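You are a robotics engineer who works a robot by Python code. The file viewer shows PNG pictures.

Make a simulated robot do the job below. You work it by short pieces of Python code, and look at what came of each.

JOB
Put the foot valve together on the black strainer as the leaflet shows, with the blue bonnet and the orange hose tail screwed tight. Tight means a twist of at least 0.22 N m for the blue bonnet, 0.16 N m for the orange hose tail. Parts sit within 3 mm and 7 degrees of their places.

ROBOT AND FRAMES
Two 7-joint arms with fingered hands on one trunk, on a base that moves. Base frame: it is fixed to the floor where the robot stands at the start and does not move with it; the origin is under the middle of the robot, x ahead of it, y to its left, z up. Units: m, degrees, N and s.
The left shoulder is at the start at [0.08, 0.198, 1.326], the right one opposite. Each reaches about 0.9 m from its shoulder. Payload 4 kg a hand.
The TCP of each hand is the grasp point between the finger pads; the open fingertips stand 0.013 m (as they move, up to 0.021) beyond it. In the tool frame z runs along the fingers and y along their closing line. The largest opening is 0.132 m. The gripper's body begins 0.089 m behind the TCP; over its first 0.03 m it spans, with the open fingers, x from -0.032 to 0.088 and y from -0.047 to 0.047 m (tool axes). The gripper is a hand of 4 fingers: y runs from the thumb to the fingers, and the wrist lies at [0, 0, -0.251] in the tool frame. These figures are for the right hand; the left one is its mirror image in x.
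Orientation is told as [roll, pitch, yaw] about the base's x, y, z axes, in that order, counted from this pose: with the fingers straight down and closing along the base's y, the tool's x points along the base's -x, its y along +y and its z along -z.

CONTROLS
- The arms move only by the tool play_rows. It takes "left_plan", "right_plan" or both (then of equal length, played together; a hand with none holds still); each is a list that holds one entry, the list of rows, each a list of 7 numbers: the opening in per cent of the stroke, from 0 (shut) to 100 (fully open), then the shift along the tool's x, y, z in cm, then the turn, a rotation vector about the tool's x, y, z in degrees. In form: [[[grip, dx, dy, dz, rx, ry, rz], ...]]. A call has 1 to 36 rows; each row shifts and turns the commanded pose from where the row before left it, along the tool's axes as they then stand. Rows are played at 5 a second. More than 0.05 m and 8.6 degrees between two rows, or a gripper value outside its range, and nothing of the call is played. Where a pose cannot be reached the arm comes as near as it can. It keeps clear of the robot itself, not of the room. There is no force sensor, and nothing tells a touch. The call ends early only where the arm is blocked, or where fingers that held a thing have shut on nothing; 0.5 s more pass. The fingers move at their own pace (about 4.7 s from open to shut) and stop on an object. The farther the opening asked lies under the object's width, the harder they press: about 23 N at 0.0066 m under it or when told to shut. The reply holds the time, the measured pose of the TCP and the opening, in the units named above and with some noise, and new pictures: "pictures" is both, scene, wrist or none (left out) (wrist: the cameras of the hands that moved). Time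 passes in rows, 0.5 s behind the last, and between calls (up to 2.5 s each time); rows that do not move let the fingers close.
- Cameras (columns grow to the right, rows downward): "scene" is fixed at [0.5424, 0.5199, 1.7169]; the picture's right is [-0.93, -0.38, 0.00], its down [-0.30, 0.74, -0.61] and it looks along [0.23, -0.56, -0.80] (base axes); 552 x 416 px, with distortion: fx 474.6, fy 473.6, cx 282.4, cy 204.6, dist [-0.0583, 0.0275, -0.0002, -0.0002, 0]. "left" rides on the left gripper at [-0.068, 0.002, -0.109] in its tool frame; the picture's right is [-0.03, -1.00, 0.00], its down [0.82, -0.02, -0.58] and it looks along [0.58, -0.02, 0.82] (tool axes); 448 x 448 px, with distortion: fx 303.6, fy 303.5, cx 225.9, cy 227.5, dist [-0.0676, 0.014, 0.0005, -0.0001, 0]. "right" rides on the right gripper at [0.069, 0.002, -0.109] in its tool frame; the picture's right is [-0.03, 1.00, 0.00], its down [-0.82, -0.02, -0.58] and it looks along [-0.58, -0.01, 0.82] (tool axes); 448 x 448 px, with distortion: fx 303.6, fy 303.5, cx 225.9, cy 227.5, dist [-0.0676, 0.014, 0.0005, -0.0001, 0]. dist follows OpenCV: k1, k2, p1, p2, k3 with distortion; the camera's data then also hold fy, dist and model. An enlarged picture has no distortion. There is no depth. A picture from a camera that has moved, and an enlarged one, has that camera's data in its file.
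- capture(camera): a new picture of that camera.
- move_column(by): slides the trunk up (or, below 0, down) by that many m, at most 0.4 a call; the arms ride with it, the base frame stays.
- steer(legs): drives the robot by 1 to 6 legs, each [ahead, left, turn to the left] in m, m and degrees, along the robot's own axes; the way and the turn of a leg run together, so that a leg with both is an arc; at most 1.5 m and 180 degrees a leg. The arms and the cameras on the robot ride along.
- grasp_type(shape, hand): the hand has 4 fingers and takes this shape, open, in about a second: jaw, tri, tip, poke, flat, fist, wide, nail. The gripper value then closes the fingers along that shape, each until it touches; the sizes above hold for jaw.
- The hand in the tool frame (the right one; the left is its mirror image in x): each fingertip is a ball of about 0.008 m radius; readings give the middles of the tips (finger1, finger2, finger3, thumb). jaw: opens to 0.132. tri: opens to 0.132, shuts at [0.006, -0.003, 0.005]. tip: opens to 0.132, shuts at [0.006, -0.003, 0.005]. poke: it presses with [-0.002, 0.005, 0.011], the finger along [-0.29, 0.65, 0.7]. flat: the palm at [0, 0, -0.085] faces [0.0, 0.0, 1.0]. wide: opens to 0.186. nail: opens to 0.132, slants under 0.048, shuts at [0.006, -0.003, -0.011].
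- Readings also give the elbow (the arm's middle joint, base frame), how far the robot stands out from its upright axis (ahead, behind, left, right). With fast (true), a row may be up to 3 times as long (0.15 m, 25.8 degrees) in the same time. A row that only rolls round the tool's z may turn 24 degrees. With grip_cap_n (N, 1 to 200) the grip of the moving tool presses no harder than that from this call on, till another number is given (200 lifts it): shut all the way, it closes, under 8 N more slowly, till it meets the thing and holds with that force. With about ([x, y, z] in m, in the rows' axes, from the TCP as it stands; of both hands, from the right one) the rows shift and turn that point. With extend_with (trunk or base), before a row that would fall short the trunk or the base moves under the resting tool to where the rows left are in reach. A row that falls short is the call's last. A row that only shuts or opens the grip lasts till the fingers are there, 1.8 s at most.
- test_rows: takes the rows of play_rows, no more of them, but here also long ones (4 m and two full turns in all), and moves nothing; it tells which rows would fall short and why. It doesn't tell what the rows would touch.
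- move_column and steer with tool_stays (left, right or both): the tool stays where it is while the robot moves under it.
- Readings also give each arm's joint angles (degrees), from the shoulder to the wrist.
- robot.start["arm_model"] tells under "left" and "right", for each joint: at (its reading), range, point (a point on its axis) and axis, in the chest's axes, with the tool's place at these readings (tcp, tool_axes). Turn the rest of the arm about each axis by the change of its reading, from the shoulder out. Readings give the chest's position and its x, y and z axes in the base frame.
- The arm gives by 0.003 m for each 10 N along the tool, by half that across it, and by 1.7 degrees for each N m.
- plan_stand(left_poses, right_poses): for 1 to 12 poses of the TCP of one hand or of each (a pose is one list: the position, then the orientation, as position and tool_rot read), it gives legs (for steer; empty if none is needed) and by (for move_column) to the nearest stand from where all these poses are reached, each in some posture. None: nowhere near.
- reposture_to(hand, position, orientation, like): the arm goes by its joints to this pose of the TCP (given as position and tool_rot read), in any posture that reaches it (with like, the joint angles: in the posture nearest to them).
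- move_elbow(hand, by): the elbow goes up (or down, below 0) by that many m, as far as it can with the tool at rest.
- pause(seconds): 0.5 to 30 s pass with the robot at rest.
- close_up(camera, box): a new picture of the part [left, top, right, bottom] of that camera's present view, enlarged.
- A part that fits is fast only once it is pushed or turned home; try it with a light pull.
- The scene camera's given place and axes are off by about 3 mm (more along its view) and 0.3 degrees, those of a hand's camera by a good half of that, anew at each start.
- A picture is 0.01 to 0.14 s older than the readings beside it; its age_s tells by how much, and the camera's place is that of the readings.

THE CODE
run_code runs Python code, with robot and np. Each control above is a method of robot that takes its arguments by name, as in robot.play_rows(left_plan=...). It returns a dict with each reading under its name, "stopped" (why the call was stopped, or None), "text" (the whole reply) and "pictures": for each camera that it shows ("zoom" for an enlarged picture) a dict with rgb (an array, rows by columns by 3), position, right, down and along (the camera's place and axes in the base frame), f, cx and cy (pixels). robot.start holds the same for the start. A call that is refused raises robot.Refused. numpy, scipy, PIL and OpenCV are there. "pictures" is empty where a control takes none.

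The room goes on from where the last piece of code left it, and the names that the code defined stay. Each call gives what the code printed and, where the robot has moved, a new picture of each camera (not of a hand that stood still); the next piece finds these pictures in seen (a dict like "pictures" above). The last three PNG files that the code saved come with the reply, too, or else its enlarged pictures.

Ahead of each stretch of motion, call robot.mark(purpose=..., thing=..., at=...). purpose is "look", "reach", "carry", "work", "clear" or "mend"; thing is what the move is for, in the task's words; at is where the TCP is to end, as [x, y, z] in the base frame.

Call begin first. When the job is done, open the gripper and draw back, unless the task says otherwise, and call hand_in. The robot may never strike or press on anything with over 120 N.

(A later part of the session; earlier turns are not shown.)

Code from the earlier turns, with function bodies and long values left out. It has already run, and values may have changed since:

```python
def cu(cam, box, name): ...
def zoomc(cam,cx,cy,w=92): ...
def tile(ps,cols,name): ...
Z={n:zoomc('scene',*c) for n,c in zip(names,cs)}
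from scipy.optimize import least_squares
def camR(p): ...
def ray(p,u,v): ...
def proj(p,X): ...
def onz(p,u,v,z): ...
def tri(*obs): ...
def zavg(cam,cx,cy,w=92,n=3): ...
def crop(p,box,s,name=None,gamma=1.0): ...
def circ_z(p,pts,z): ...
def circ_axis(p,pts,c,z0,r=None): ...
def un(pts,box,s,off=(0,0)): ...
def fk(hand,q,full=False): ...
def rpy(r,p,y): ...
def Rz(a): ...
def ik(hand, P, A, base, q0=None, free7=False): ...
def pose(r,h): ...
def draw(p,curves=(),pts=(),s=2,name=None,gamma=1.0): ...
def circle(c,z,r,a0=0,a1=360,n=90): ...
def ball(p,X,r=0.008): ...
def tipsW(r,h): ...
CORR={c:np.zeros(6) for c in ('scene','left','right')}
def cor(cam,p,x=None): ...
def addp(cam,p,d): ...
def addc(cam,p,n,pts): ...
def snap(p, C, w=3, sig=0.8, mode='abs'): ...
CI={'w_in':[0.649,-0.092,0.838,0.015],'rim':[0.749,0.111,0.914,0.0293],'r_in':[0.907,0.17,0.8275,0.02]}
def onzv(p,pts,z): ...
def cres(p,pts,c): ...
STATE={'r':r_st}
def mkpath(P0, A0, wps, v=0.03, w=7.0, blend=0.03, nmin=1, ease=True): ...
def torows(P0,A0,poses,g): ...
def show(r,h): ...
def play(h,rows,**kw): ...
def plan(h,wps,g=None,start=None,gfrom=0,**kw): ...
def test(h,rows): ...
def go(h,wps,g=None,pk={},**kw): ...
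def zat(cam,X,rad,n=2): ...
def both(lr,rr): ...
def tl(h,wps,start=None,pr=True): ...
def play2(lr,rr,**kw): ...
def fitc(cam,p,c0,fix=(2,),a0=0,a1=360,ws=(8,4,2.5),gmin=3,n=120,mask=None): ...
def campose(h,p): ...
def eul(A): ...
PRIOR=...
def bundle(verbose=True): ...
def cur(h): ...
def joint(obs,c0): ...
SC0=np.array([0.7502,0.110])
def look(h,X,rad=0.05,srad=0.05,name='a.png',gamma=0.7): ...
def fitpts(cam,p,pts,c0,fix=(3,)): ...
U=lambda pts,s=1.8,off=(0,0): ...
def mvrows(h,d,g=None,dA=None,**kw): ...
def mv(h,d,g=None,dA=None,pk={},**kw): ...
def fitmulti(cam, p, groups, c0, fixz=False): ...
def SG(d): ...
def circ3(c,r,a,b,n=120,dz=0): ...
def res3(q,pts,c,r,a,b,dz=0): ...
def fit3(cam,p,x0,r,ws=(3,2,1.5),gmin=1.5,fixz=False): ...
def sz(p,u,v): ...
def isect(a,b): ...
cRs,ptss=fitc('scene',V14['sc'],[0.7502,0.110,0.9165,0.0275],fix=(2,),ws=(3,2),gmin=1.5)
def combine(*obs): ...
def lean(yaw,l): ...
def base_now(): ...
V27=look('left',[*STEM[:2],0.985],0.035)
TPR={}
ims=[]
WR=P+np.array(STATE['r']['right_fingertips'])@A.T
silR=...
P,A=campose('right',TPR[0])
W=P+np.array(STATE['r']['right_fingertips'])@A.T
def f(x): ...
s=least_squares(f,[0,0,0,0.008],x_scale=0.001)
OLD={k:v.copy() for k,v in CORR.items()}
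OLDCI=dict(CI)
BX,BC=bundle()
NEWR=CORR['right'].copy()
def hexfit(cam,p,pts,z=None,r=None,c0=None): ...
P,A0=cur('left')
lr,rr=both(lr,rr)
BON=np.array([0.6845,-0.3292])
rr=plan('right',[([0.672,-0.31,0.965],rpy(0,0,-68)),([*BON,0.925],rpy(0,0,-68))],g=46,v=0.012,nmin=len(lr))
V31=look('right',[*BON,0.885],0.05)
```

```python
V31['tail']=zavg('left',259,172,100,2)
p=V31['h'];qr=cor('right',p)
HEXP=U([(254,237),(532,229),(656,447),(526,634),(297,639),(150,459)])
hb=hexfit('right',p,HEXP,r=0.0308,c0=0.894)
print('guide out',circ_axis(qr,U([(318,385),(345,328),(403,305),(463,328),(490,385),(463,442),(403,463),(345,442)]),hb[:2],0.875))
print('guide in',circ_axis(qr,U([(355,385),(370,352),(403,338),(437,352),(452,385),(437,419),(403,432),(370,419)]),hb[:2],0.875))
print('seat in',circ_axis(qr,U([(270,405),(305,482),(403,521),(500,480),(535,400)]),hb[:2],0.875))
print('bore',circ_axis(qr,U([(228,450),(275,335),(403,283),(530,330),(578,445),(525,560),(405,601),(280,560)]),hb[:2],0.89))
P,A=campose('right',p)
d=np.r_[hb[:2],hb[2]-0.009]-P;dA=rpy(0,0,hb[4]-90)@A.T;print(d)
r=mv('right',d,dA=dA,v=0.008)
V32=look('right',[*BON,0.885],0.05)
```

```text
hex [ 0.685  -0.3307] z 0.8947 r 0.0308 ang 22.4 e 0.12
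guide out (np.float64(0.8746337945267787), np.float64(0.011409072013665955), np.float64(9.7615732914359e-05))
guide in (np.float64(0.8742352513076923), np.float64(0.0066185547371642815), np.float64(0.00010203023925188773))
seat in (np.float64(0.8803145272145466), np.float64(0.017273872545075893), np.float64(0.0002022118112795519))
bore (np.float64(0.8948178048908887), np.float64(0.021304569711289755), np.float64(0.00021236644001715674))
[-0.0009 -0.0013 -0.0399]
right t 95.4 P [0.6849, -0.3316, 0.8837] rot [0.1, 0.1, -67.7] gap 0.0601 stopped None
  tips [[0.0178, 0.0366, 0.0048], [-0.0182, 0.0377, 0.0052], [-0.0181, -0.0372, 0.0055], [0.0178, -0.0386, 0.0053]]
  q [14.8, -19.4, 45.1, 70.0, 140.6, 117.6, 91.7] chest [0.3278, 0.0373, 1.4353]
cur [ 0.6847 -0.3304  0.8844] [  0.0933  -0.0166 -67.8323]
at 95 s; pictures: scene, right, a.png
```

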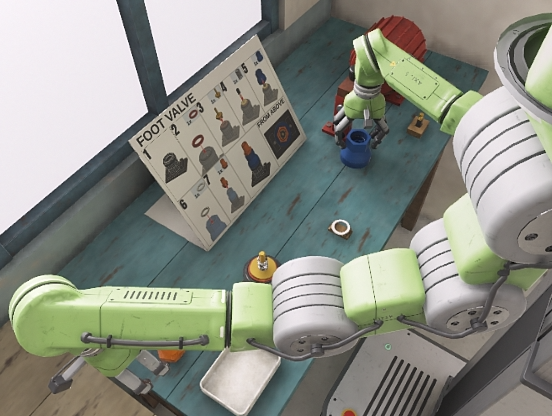

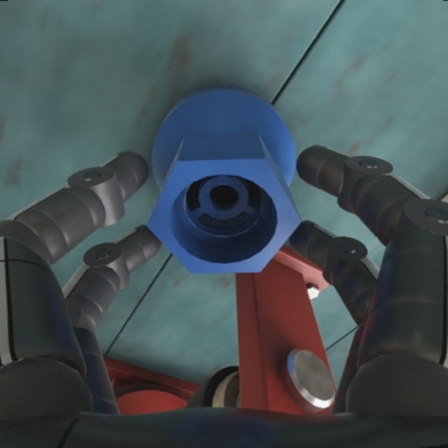

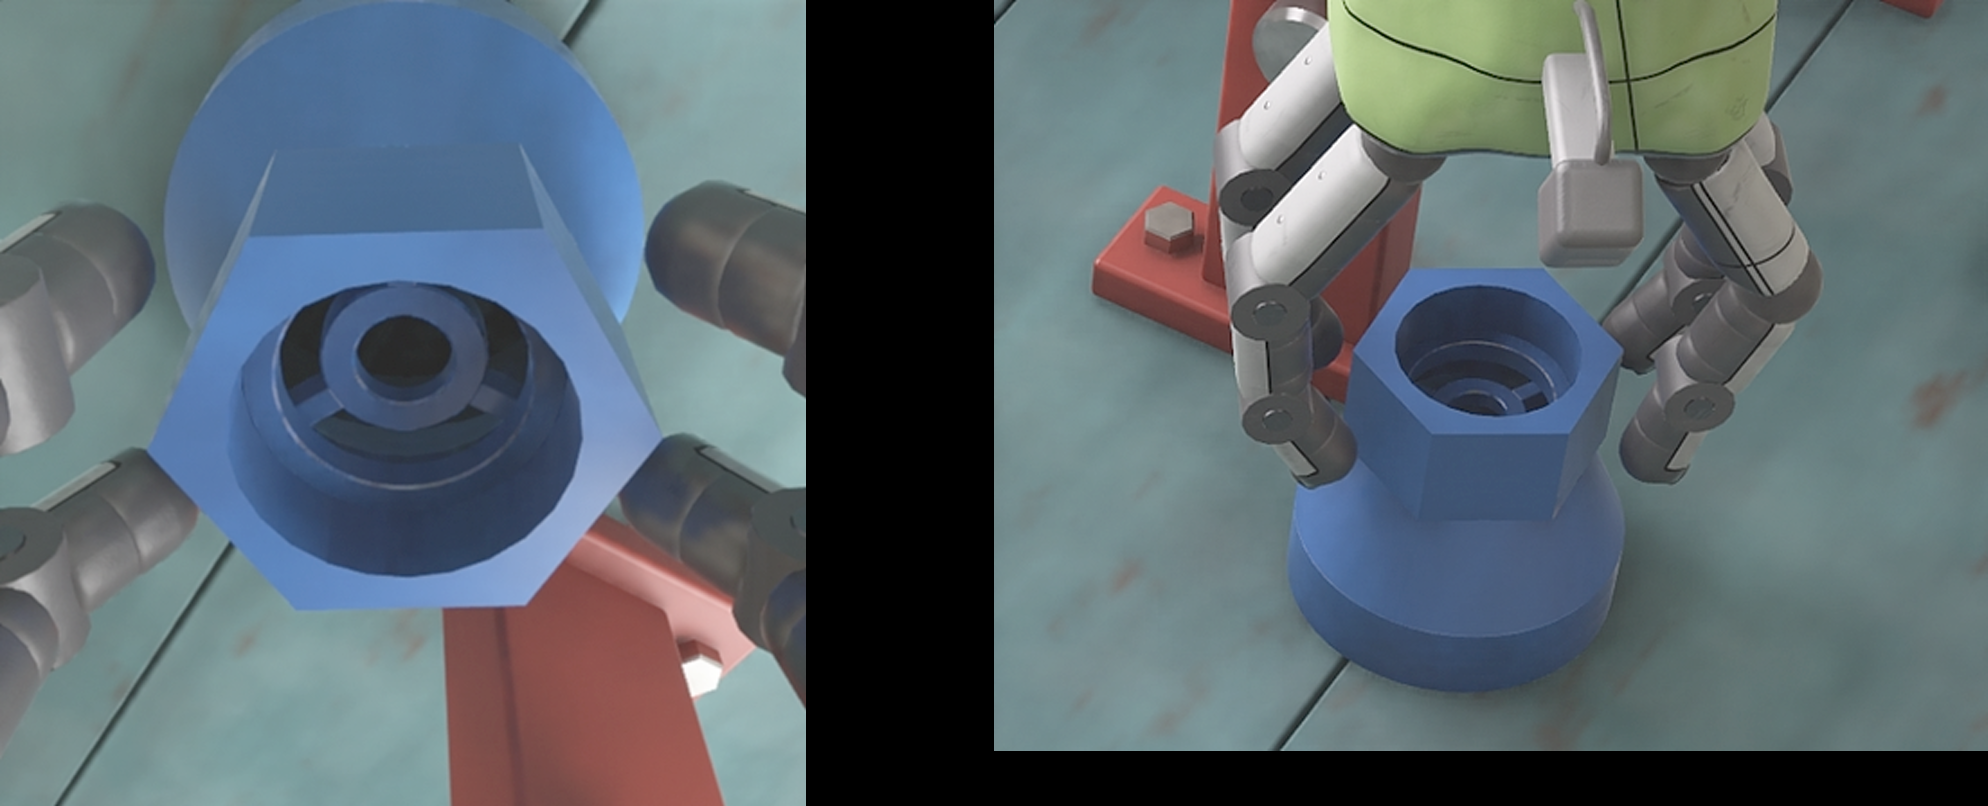

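```python
p=V32['h'];P,A=campose('right',p)
hb=hexfit('right',p,U([(251,236),(542,228),(662,438),(526,605),(297,610),(148,450)]),r=0.0308,c0=0.894)
t_=A.T@(hb[:3]-P);print('tool',t_)
assert np.linalg.norm(t_[:2])<0.0015
r=play('right',[[0,0,0,0,0,0,0],[0,0,0,0,0,0,0]],grip_cap_n=200)
V33=look('right',[*BON,0.885],0.05)
```

```text
hex [ 0.6845 -0.329 ] z 0.8940 r 0.0308 ang 22.2 e 0.08
tool [ 0.001   0.0003 -0.0093]
right t 97.0 P [0.6848, -0.3317, 0.8833] rot [0.1, 0.0, -67.6] gap 0.0379 stopped None
  tips [[0.0182, 0.0268, 0.0051], [-0.0187, 0.0263, 0.0053], [-0.0182, -0.0249, 0.005], [0.0189, -0.0262, 0.0045]]
  q [14.8, -19.4, 45.1, 70.0, 140.6, 117.6, 91.6] chest [0.3278, 0.0371, 1.4353]
cur [ 0.6846 -0.3305  0.8841] [  0.0832  -0.0207 -67.774 ]
at 97 s; pictures: scene, right, a.png
```

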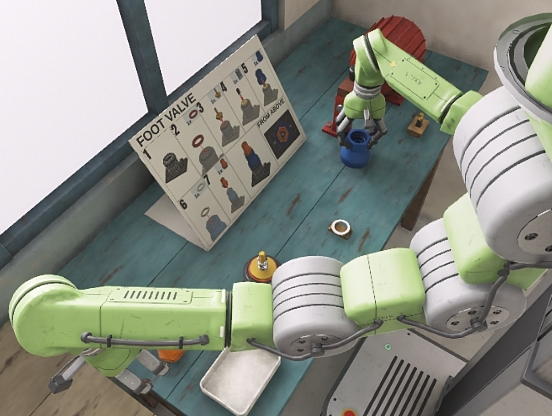

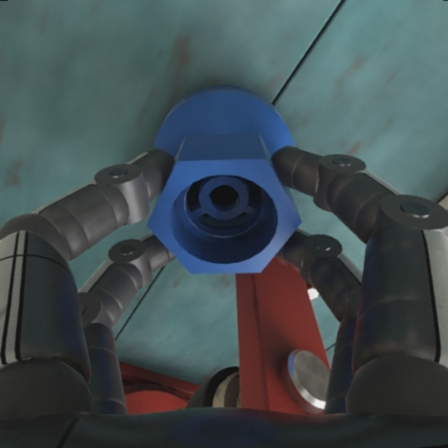

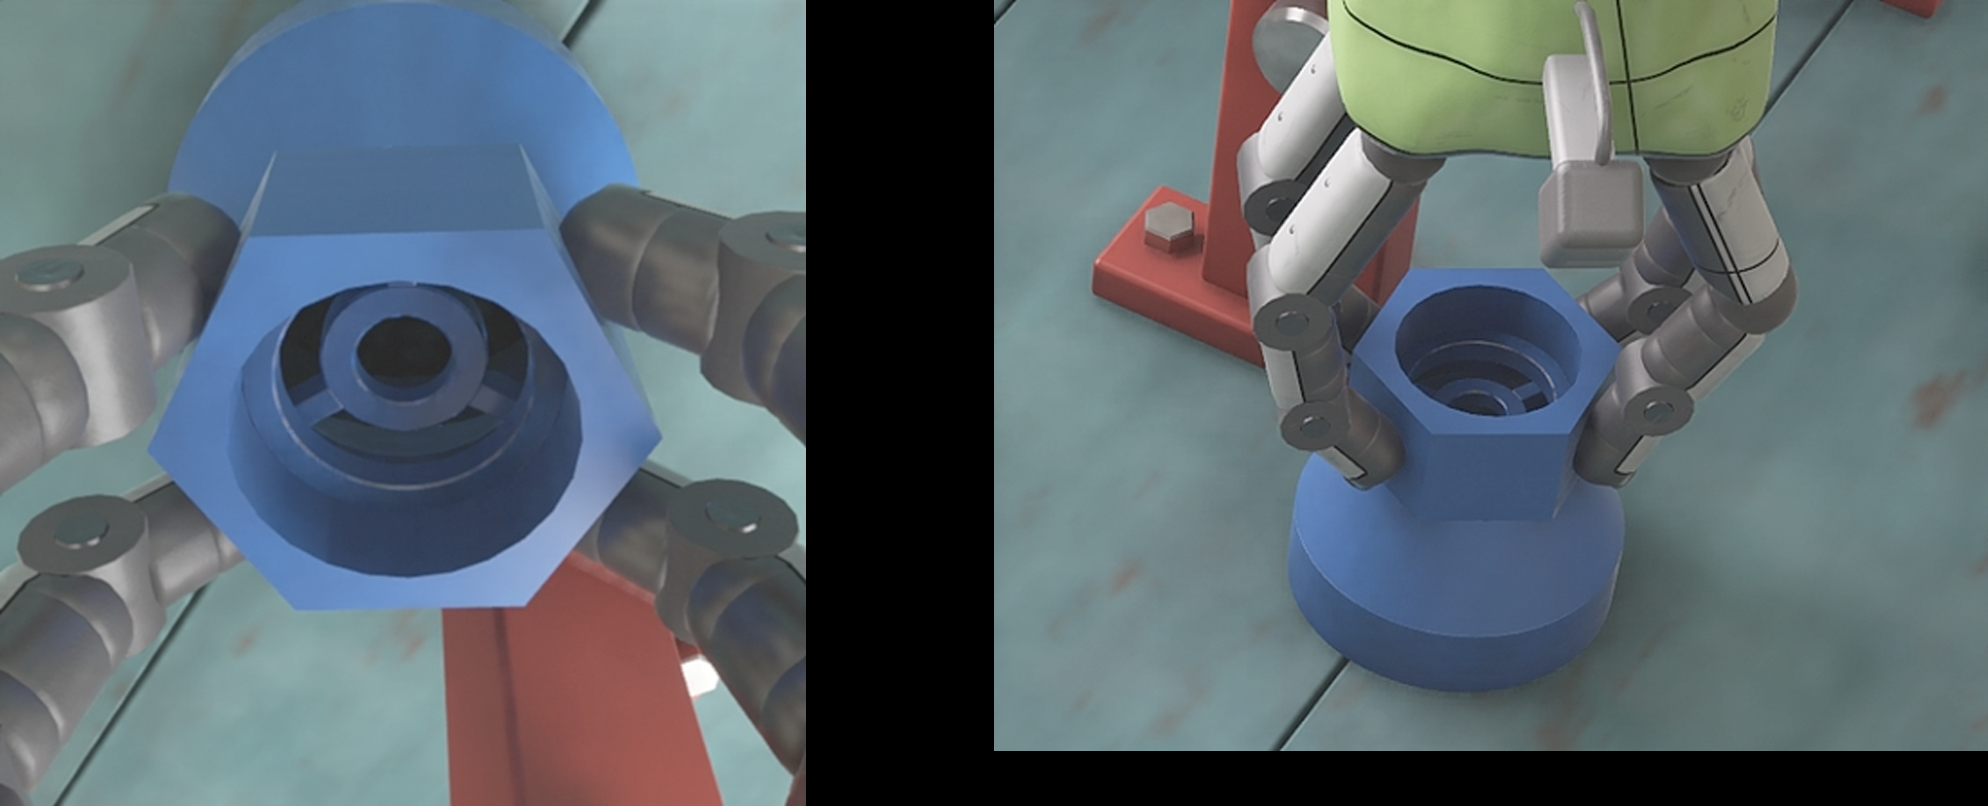

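```python
robot.mark(purpose='carry',thing='blue bonnet',at=[0.75,0.11,0.975])
P,A=cur('right')
r=go('right',[(P+[-0.003,0.01,0.04],rpy(0,0,-62))],start=(P,A),v=0.012)
assert r['right_finger_gap']>0.03
r=go('right',[([0.675,-0.19,1.0],rpy(0,0,28)),([0.705,-0.04,1.05],rpy(0,0,118)),([0.7497,0.110,1.055],rpy(0,0,205))],v=0.02,w=8.4)
V34=look('right',[*SC0,1.03],0.06)
def side(name='b.png',z=0.94,rad=0.06):
    L=zat('left',[*SC0,z],rad);S=zat('scene',[*SC0,z+0.02],0.05)
    tile([draw(L,s=1.8,gamma=.7),draw(S,s=1.8,gamma=.7)],2,name);return L,S
V34['L'],V34['S']=side()
```

```text
right t 98.6 P [0.6808, -0.3195, 0.9251] rot [0.0, 0.2, -62.0] gap 0.0374 stopped None
  tips [[0.0182, 0.0268, 0.0051], [-0.0187, 0.0263, 0.0053], [-0.0182, -0.0249, 0.005], [0.0189, -0.0262, 0.0045]]
  q [13.4, -23.9, 52.4, 72.9, 135.3, 126.8, 82.0] chest [0.3278, 0.0372, 1.4353]
right t 106.0 P [0.7516, 0.1103, 1.0524] rot [0.3, -0.2, -155.3] gap 0.0379 stopped None
  tips [[0.0182, 0.0268, 0.0051], [-0.0187, 0.0263, 0.0053], [-0.0182, -0.0249, 0.005], [0.0189, -0.0262, 0.0045]]
  q [-48.0, 0.6, 78.0, 25.7, 131.5, 131.8, -126.7] chest [0.3273, 0.0394, 1.4308]
cur [0.7511 0.11   1.0532] [   0.2371   -0.2547 -155.4023]
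at 106 s; pictures: scene, right, a.png, b.png
```

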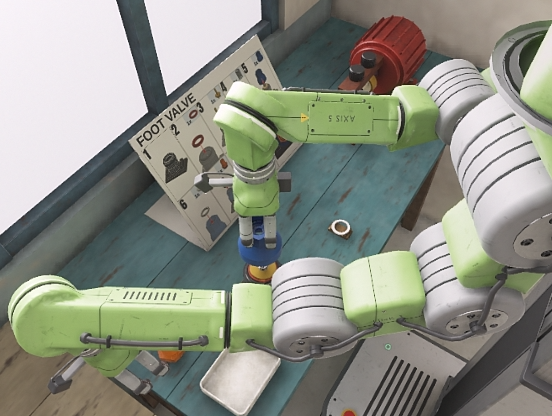

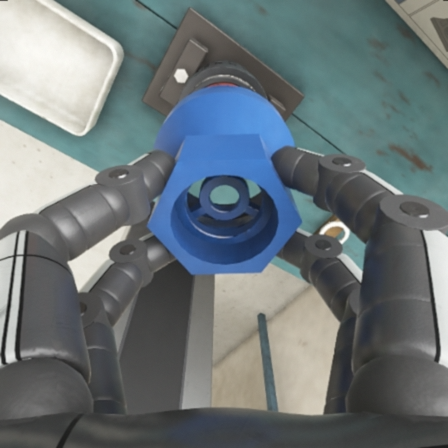

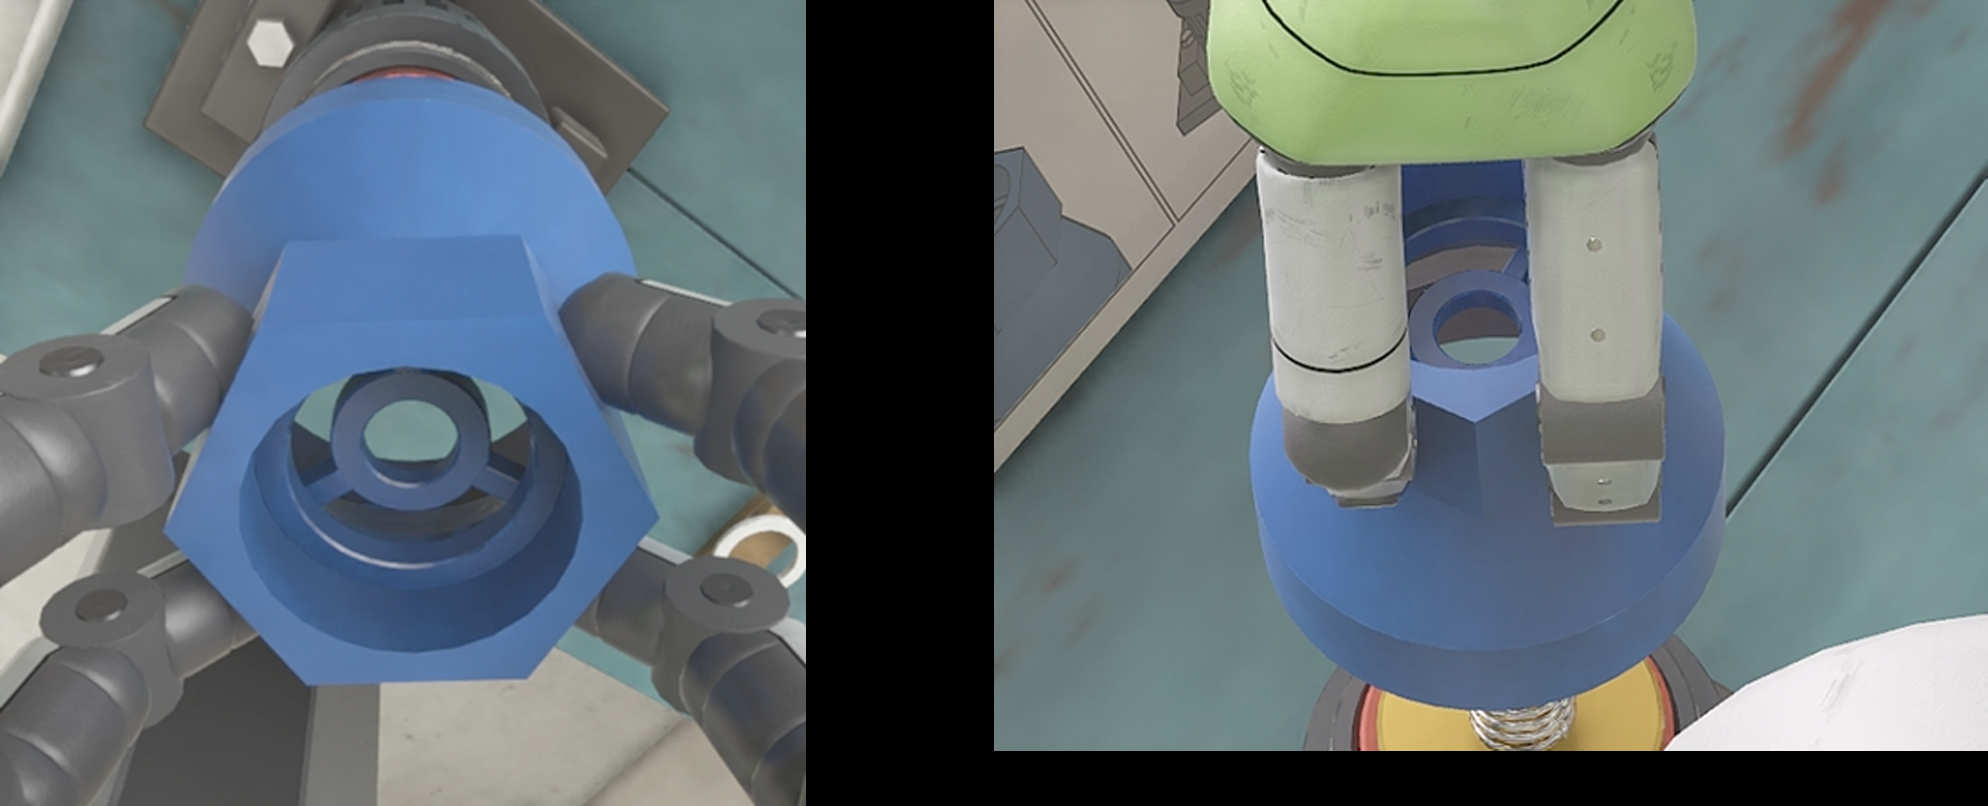

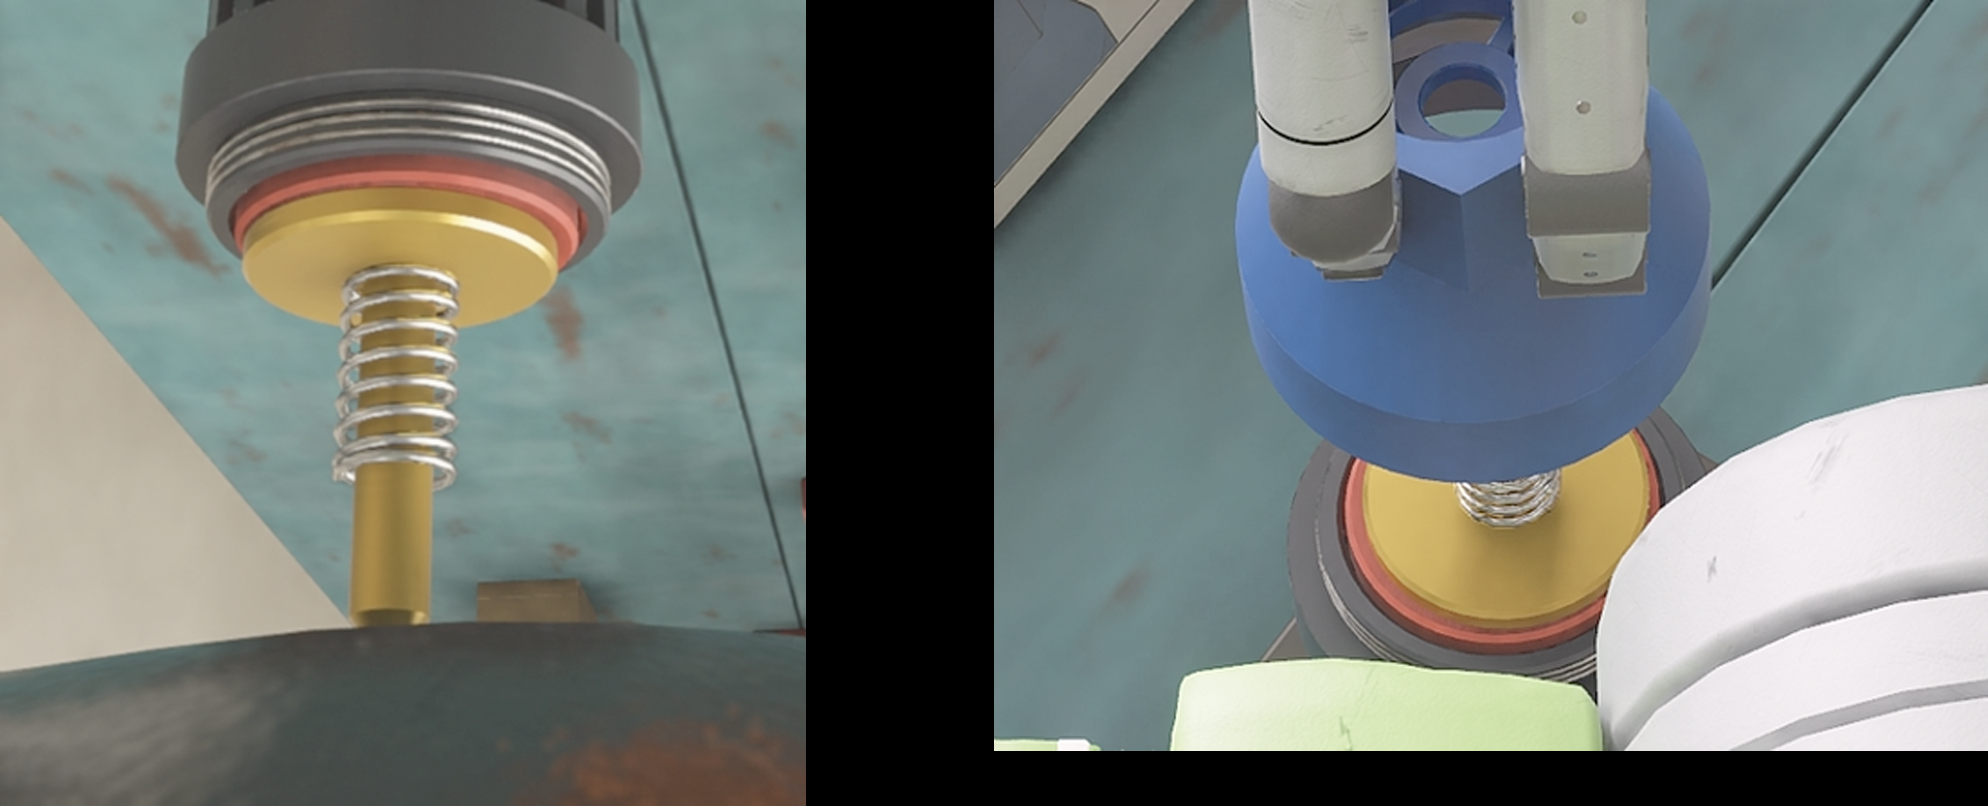

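```python
P,A=cur('right');zb=P[2]-0.0635
S=V34['S'];O=(994,0)
c1=fitpts('scene',S,U([(1236,228),(1262,320),(1340,392),(1460,422),(1580,398),(1670,325),(1709,212),(1680,118),(1252,158)],1.8,O),[*SC0,zb+0.020,0.0388],fix=(2,))
c1,_=fitc('scene',S,c1,fix=(2,),ws=(2,1.5),gmin=1)
c2=fitpts('scene',S,U([(1419,100),(1432,73),(1462,63),(1493,73),(1506,100),(1493,126),(1462,137),(1432,126)],1.8,O),[*SC0,zb+0.054,0.0066],fix=(2,))
print((c1-cRs)[:2]*1000,(c2-cRs)[:2]*1000)
p=V34['h'];qr=cor('right',p)
hb=hexfit('right',p,U([(265,322),(546,315),(659,518),(527,680),(307,686),(165,533)]),r=0.0308,c0=1.06)
P_,A_=campose('right',p);print('tool',A_.T@(hb[:3]-P_))
b=onz(qr,*U([(270,44)])[0],0.8595);bs=onz(cor('scene',Z['strainer3']),401/2-.25,416/2-.25,0.8595);print('bolt',b,bs)
off_r=(hb[:2]-b[:2])-(cRs[:2]-bs[:2]);print(off_r*1000,combine((qr['position'],off_r),(cor('scene',S)['position'],c2-cRs))*1000)
```

```text
pts [0.7515 0.1106 1.0097 0.0387] rms 0.171
  fit [0.7515 0.1107 1.0097 0.0388] inl 74 / 98 rms 0.100
  pts [0.7518 0.1106 1.0437 0.007 ] rms 0.105
[1.3869 0.6934] [1.6596 0.6609]
  hex [0.7524 0.1099] z 1.0639 r 0.0308 ang 54.6 e 0.20
tool [ 0.0013  0.0006 -0.0104]
bolt [0.7586 0.1544 0.8595] [0.7587 0.1554 0.8595]
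[2.3149 0.9281] [1.6624 0.6553]
at 106 s; pictures: none, as the robot has not moved
```

```python
P,A=cur('right')
r=mv('right',[-0.002,-0.0006,-0.056],dA=rpy(0,0,-155.4)@A.T,v=0.009)
V35=look('right',[*SC0,0.975],0.07)
V35['L'],V35['S']=side(z=0.925)
```

```text
right t 108.3 P [0.7487, 0.1094, 0.997] rot [-0.1, 0.2, -155.5] gap 0.0379 stopped None
  tips [[0.0182, 0.0268, 0.0051], [-0.0187, 0.0263, 0.0053], [-0.0182, -0.0249, 0.005], [0.0189, -0.0262, 0.0045]]
  q [-47.8, -1.1, 70.1, 30.4, 137.6, 122.7, -121.0] chest [0.3272, 0.0393, 1.4308]
cur [0.7486 0.1095 0.9976] [  -0.2197    0.199  -155.5059]
at 108 s; pictures: scene, right, a.png, b.png
```

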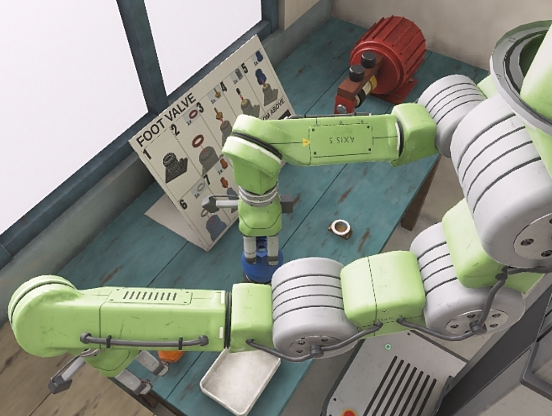

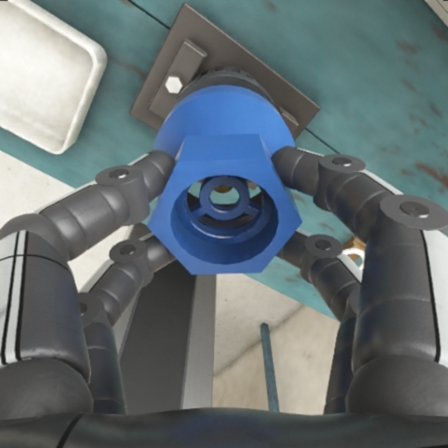

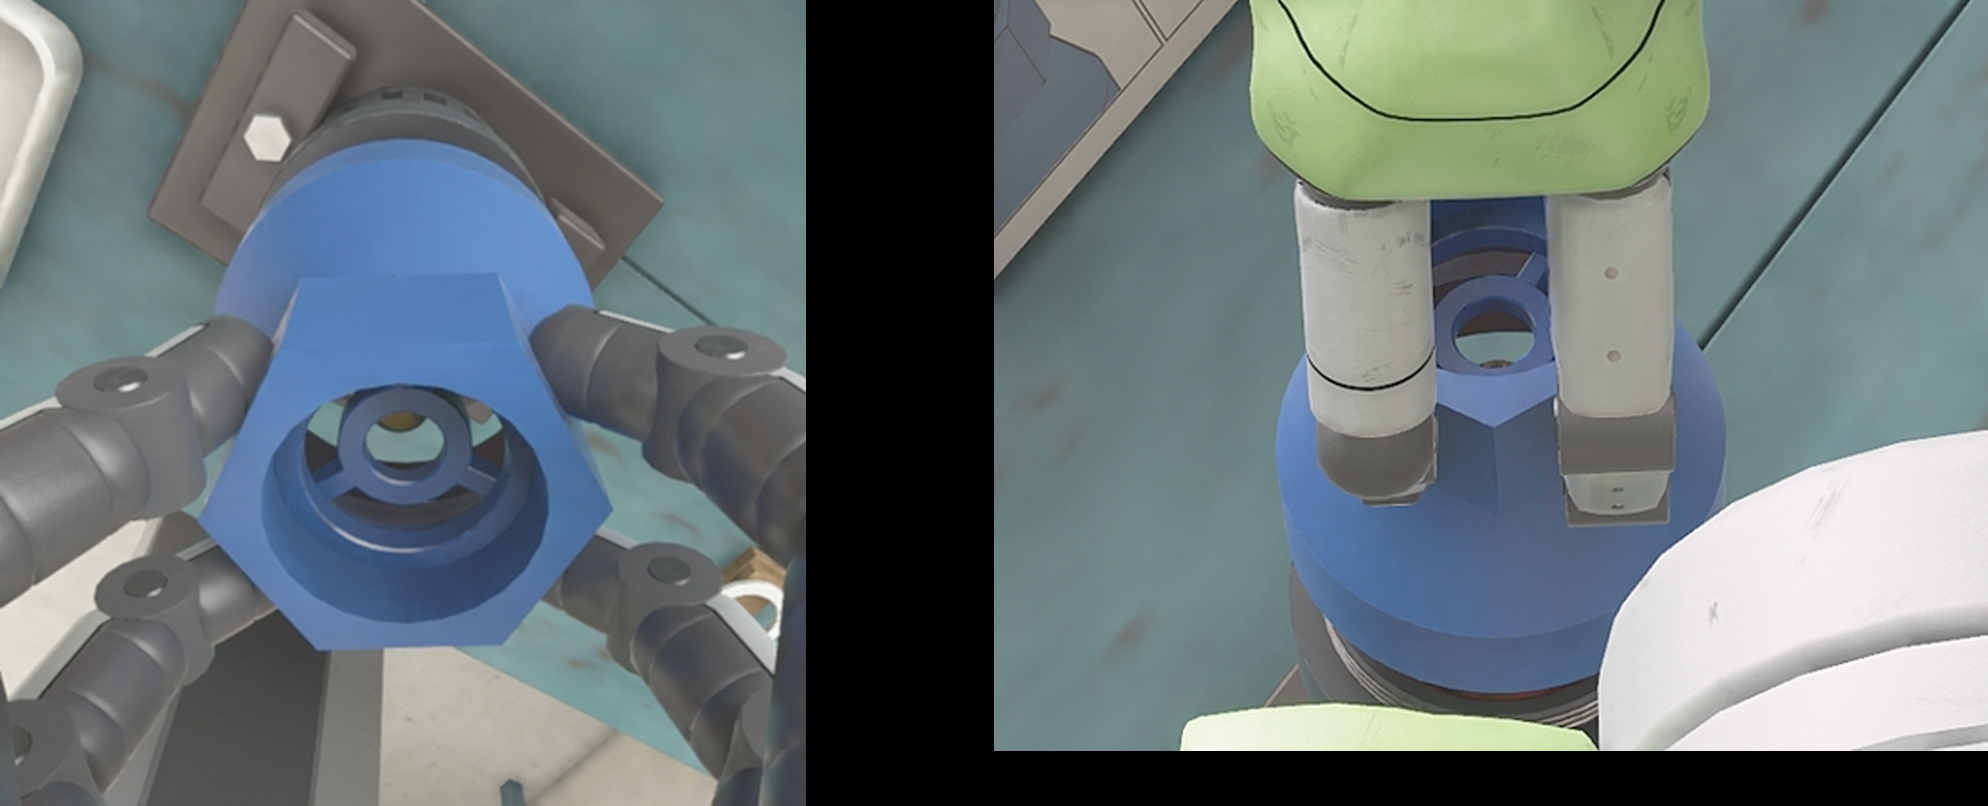

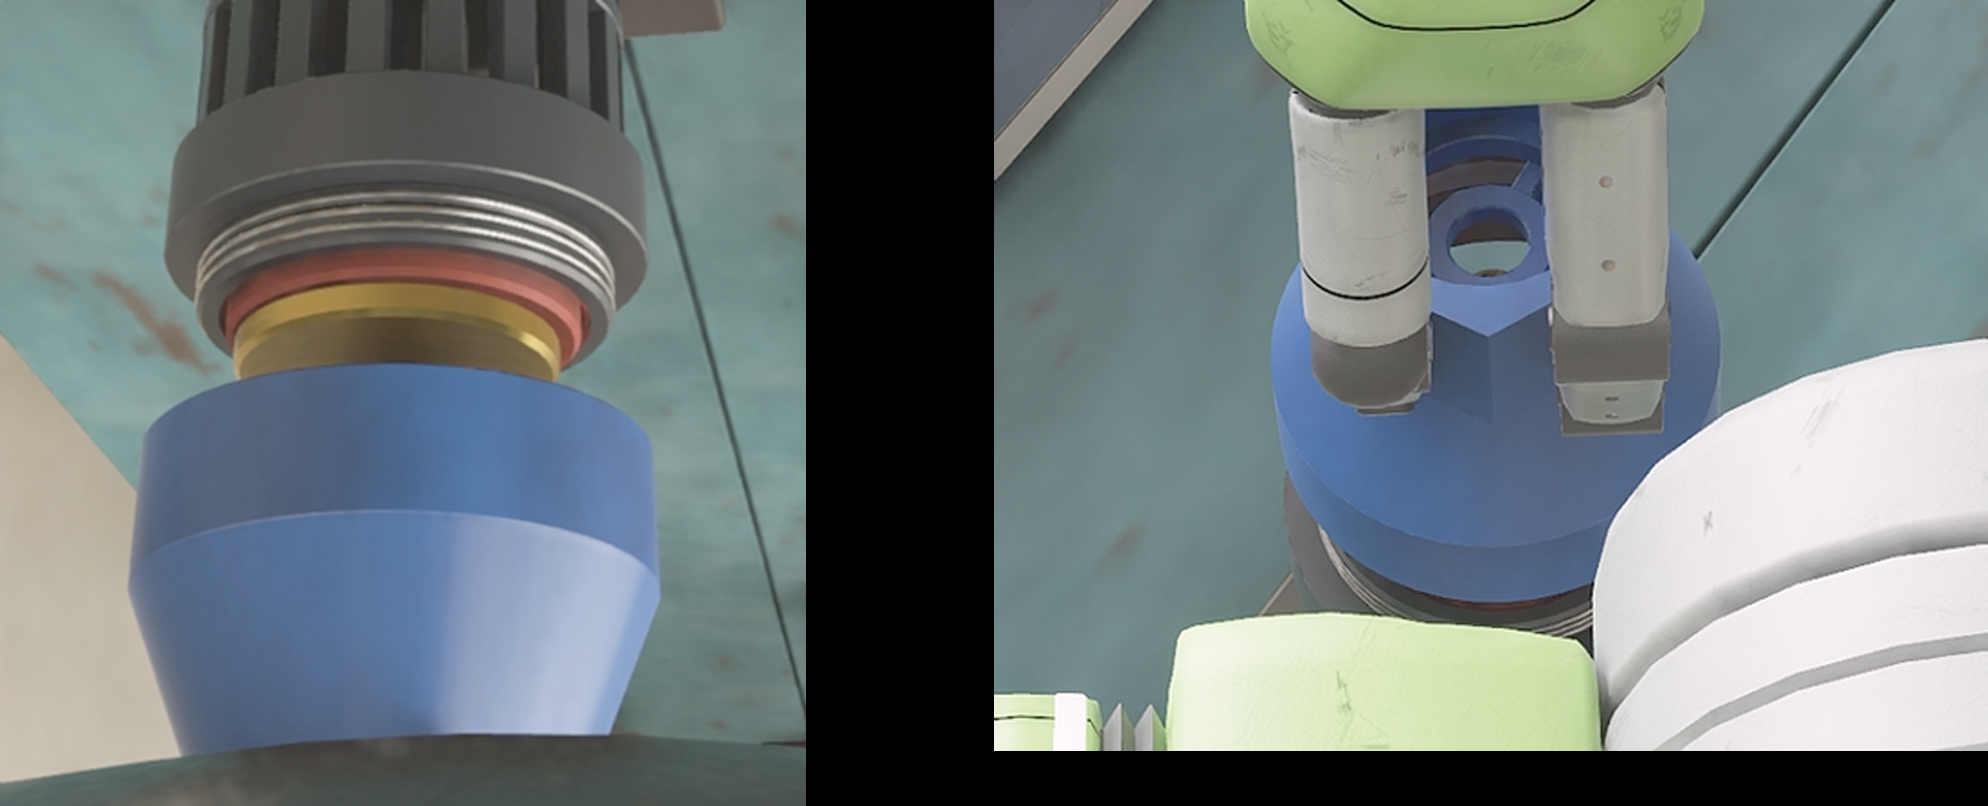

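```python
L=V35['L'];ql=cor('left',L);az=np.degrees(np.arctan2(*(ql['position'][:2]-SC0)[::-1]));print(az)
csh=fitpts('left',L,U([(165,258),(200,207),(290,172),(408,160),(520,174),(612,214),(648,268)]),[*SC0,0.9046,0.0388],fix=(2,3))
cb=fitpts('left',L,U([(142,442),(190,398),(290,370),(402,363),(510,373),(605,405),(653,455)]),[*csh[:2],0.934,0.0388],fix=(3,))
cb_=fitpts('left',L,U([(142,442),(190,398),(290,370),(402,363),(510,373),(605,405),(653,455)]),[*csh[:2],0.934,0.0388],fix=(0,1,3))
P,A=cur('right');zb=P[2]-0.0635
c1,_=fitc('scene',V35['S'],[0.7495,0.110,zb+0.020,0.0388],fix=(2,3),a0=-20,a1=200,ws=(3,2,1.5),gmin=1)
print(zb,(cb-csh)[:3]*1000,(c1-cRs)[:2]*1000,combine((ql['position'],cb-csh),(cor('scene',S)['position'],c1-cRs))*1000)
r=mv('right',[0.0003,0,-0.019],v=0.003)
V36=look('right',[*SC0,0.965],0.05)
V36['L'],V36['S']=side(z=0.92)
```

```text
67.11767931334289
  pts [0.75   0.1103 0.9046 0.0388] rms 0.356
  pts [0.749  0.1091 0.9336 0.0388] rms 0.285
  pts [0.75   0.1103 0.9341 0.0388] rms 0.442
  fit [0.7494 0.1096 0.9541 0.0388] inl 90 / 105 rms 0.089
0.9340785012424712 [-0.9965 -1.1566 28.9565] [-0.7001 -0.4107] [-0.69   -0.4305]
right t 111.4 P [0.7476, 0.1096, 0.9791] rot [0.0, 0.3, -155.5] gap 0.0379 stopped None
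  tips [[0.0182, 0.0268, 0.0051], [-0.0187, 0.0263, 0.0053], [-0.0182, -0.0249, 0.005], [0.0189, -0.0262, 0.0045]]
  q [-48.0, -1.1, 67.2, 31.3, 139.3, 119.7, -119.0] chest [0.3274, 0.0395, 1.4308]
cur [0.7466 0.1104 0.9789] [  -0.1552    0.1537 -155.4294]
at 111 s; pictures: scene, right, a.png, b.png
```

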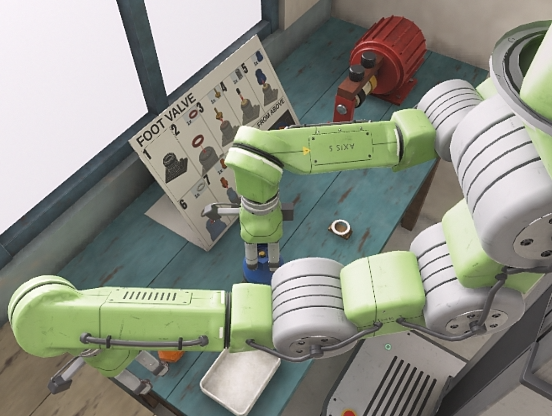

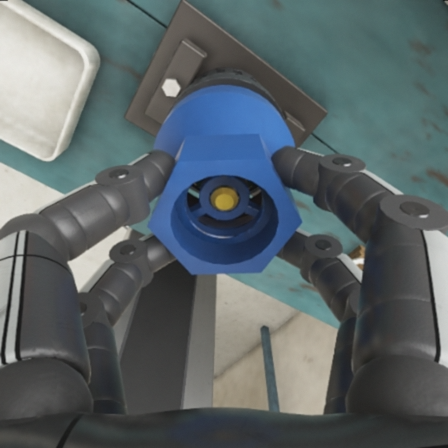

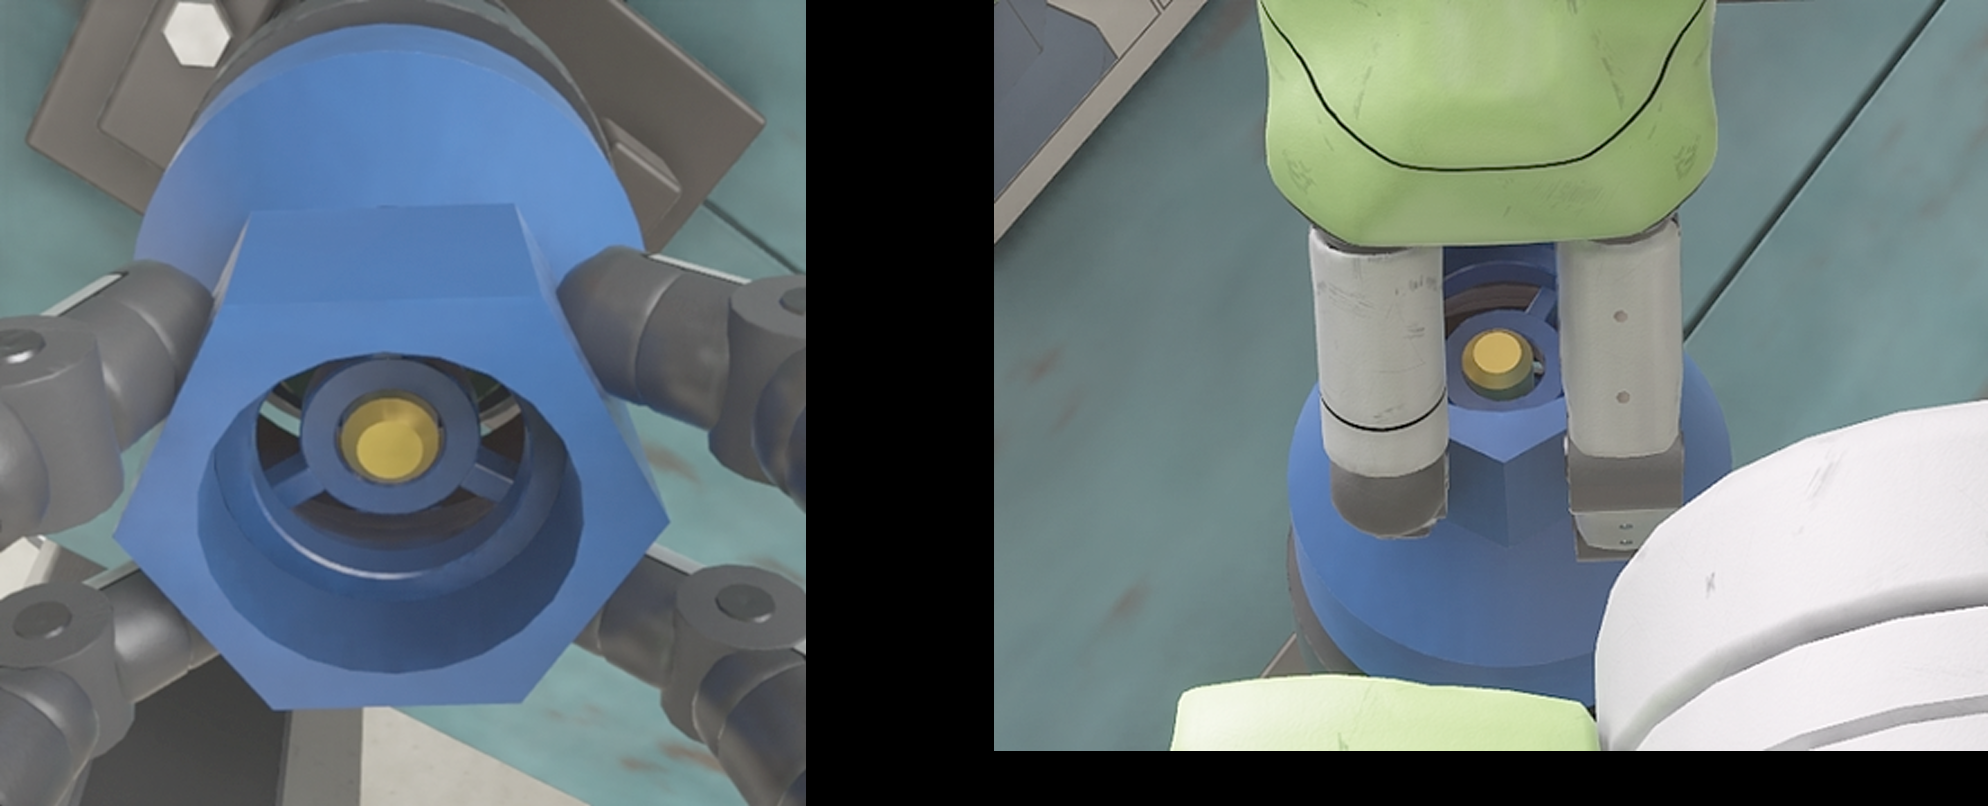

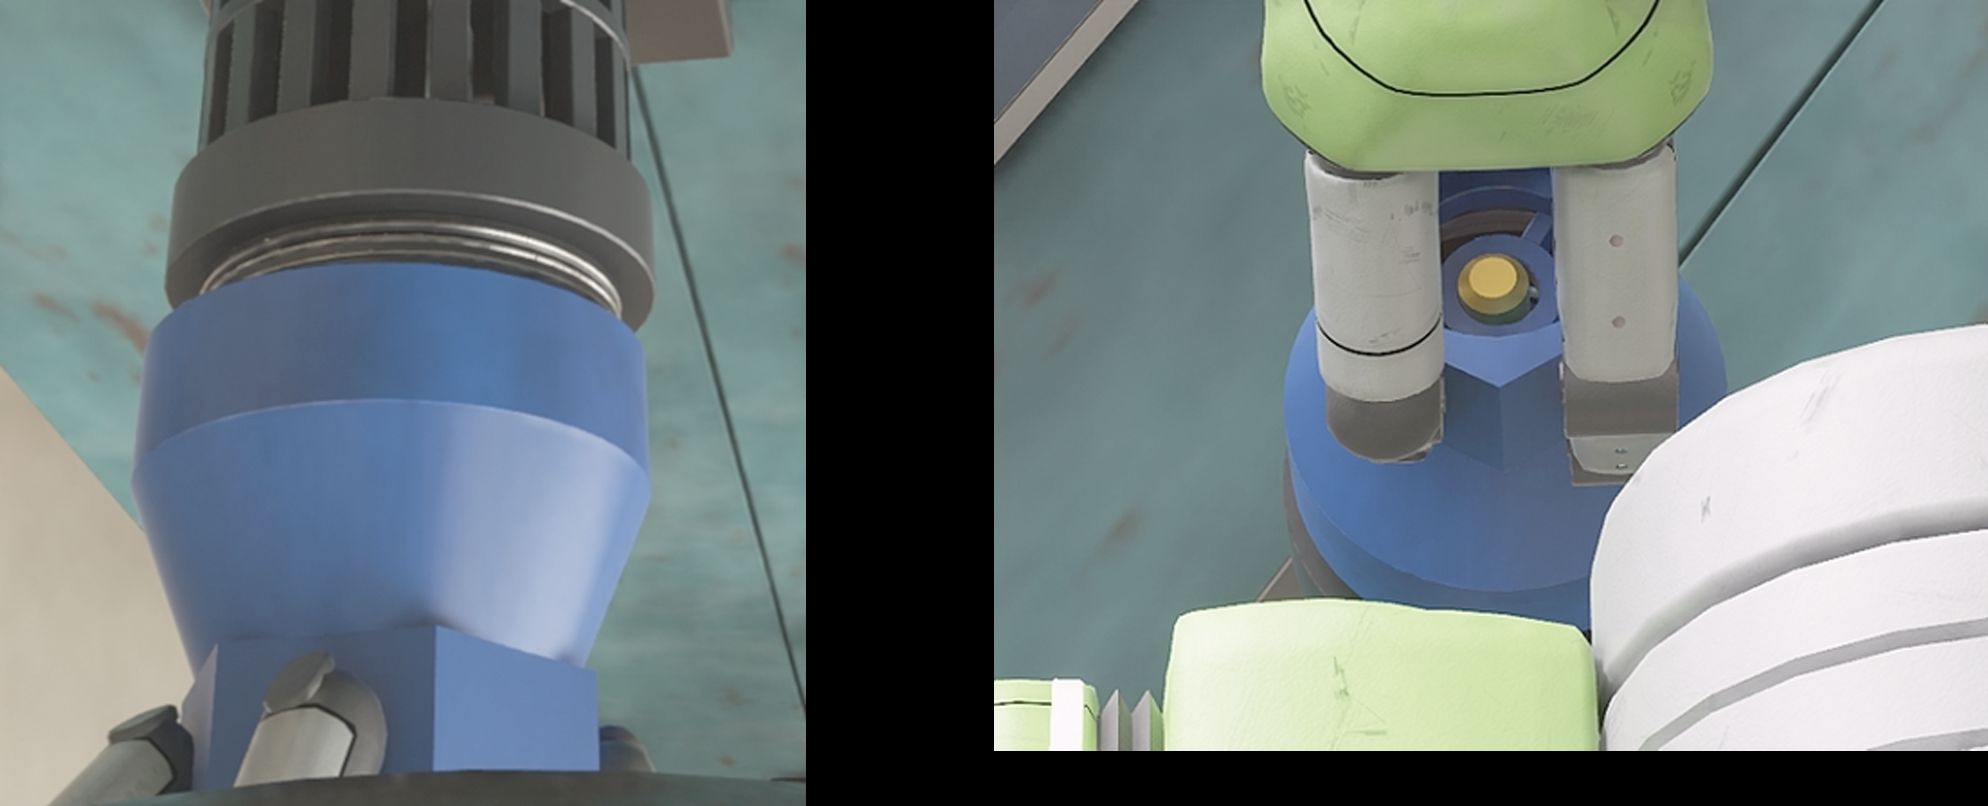

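```python
def bonmeas(zguess,cg=None):
    L=zat('left',[*SC0,0.92],0.06);S=zat('scene',[*SC0,0.94],0.05);ql=cor('left',L)
    a0,a1=az-78,az+78
    sh,_=fitc('left',L,[0.75,0.1103,0.8925,0.0388],fix=(2,3),a0=a0,a1=a1,ws=(5,3,2),gmin=1)
    cg=SC0 if cg is None else cg
    b,_=fitc('left',L,[*cg,zguess,0.0388],fix=(3,),a0=a0,a1=a1,ws=(5,3,2),gmin=3)
    c1,_=fitc('scene',S,[*cg,b[2]+0.020,0.0388],fix=(2,3),a0=-20,a1=200,ws=(4,3,2,1.5),gmin=1)
    print('bottom z %.4f'%b[2],'left',(b-sh)[:2]*1000,'scene',(c1-cRs)[:2]*1000,'comb',combine((ql['position'],b-sh),(cor('scene',S)['position'],c1-cRs))*1000)
    tile([draw(ql,[circle(sh,*sh[2:],a0,a1),circle(b,*b[2:],a0,a1)],s=1.8,gamma=.7),draw(cor('scene',S),[circle(c1,*c1[2:])],s=1.8,gamma=.7)],2,'b.png')
    return b
b=bonmeas(0.915,[0.748,0.1098])
```

```text
fit [0.7525 0.1149 0.8925 0.0388] inl 53 / 114 rms 0.107
  fit [0.7487 0.1103 0.9149 0.0388] inl 90 / 114 rms 0.092
  fit [0.748  0.1099 0.9349 0.0388] inl 74 / 91 rms 0.094
bottom z 0.9149 left [-3.8353 -4.6188] scene [-2.1777 -0.1277] comb [-2.045  -0.3883]
at 111 s; pictures: b.png
```

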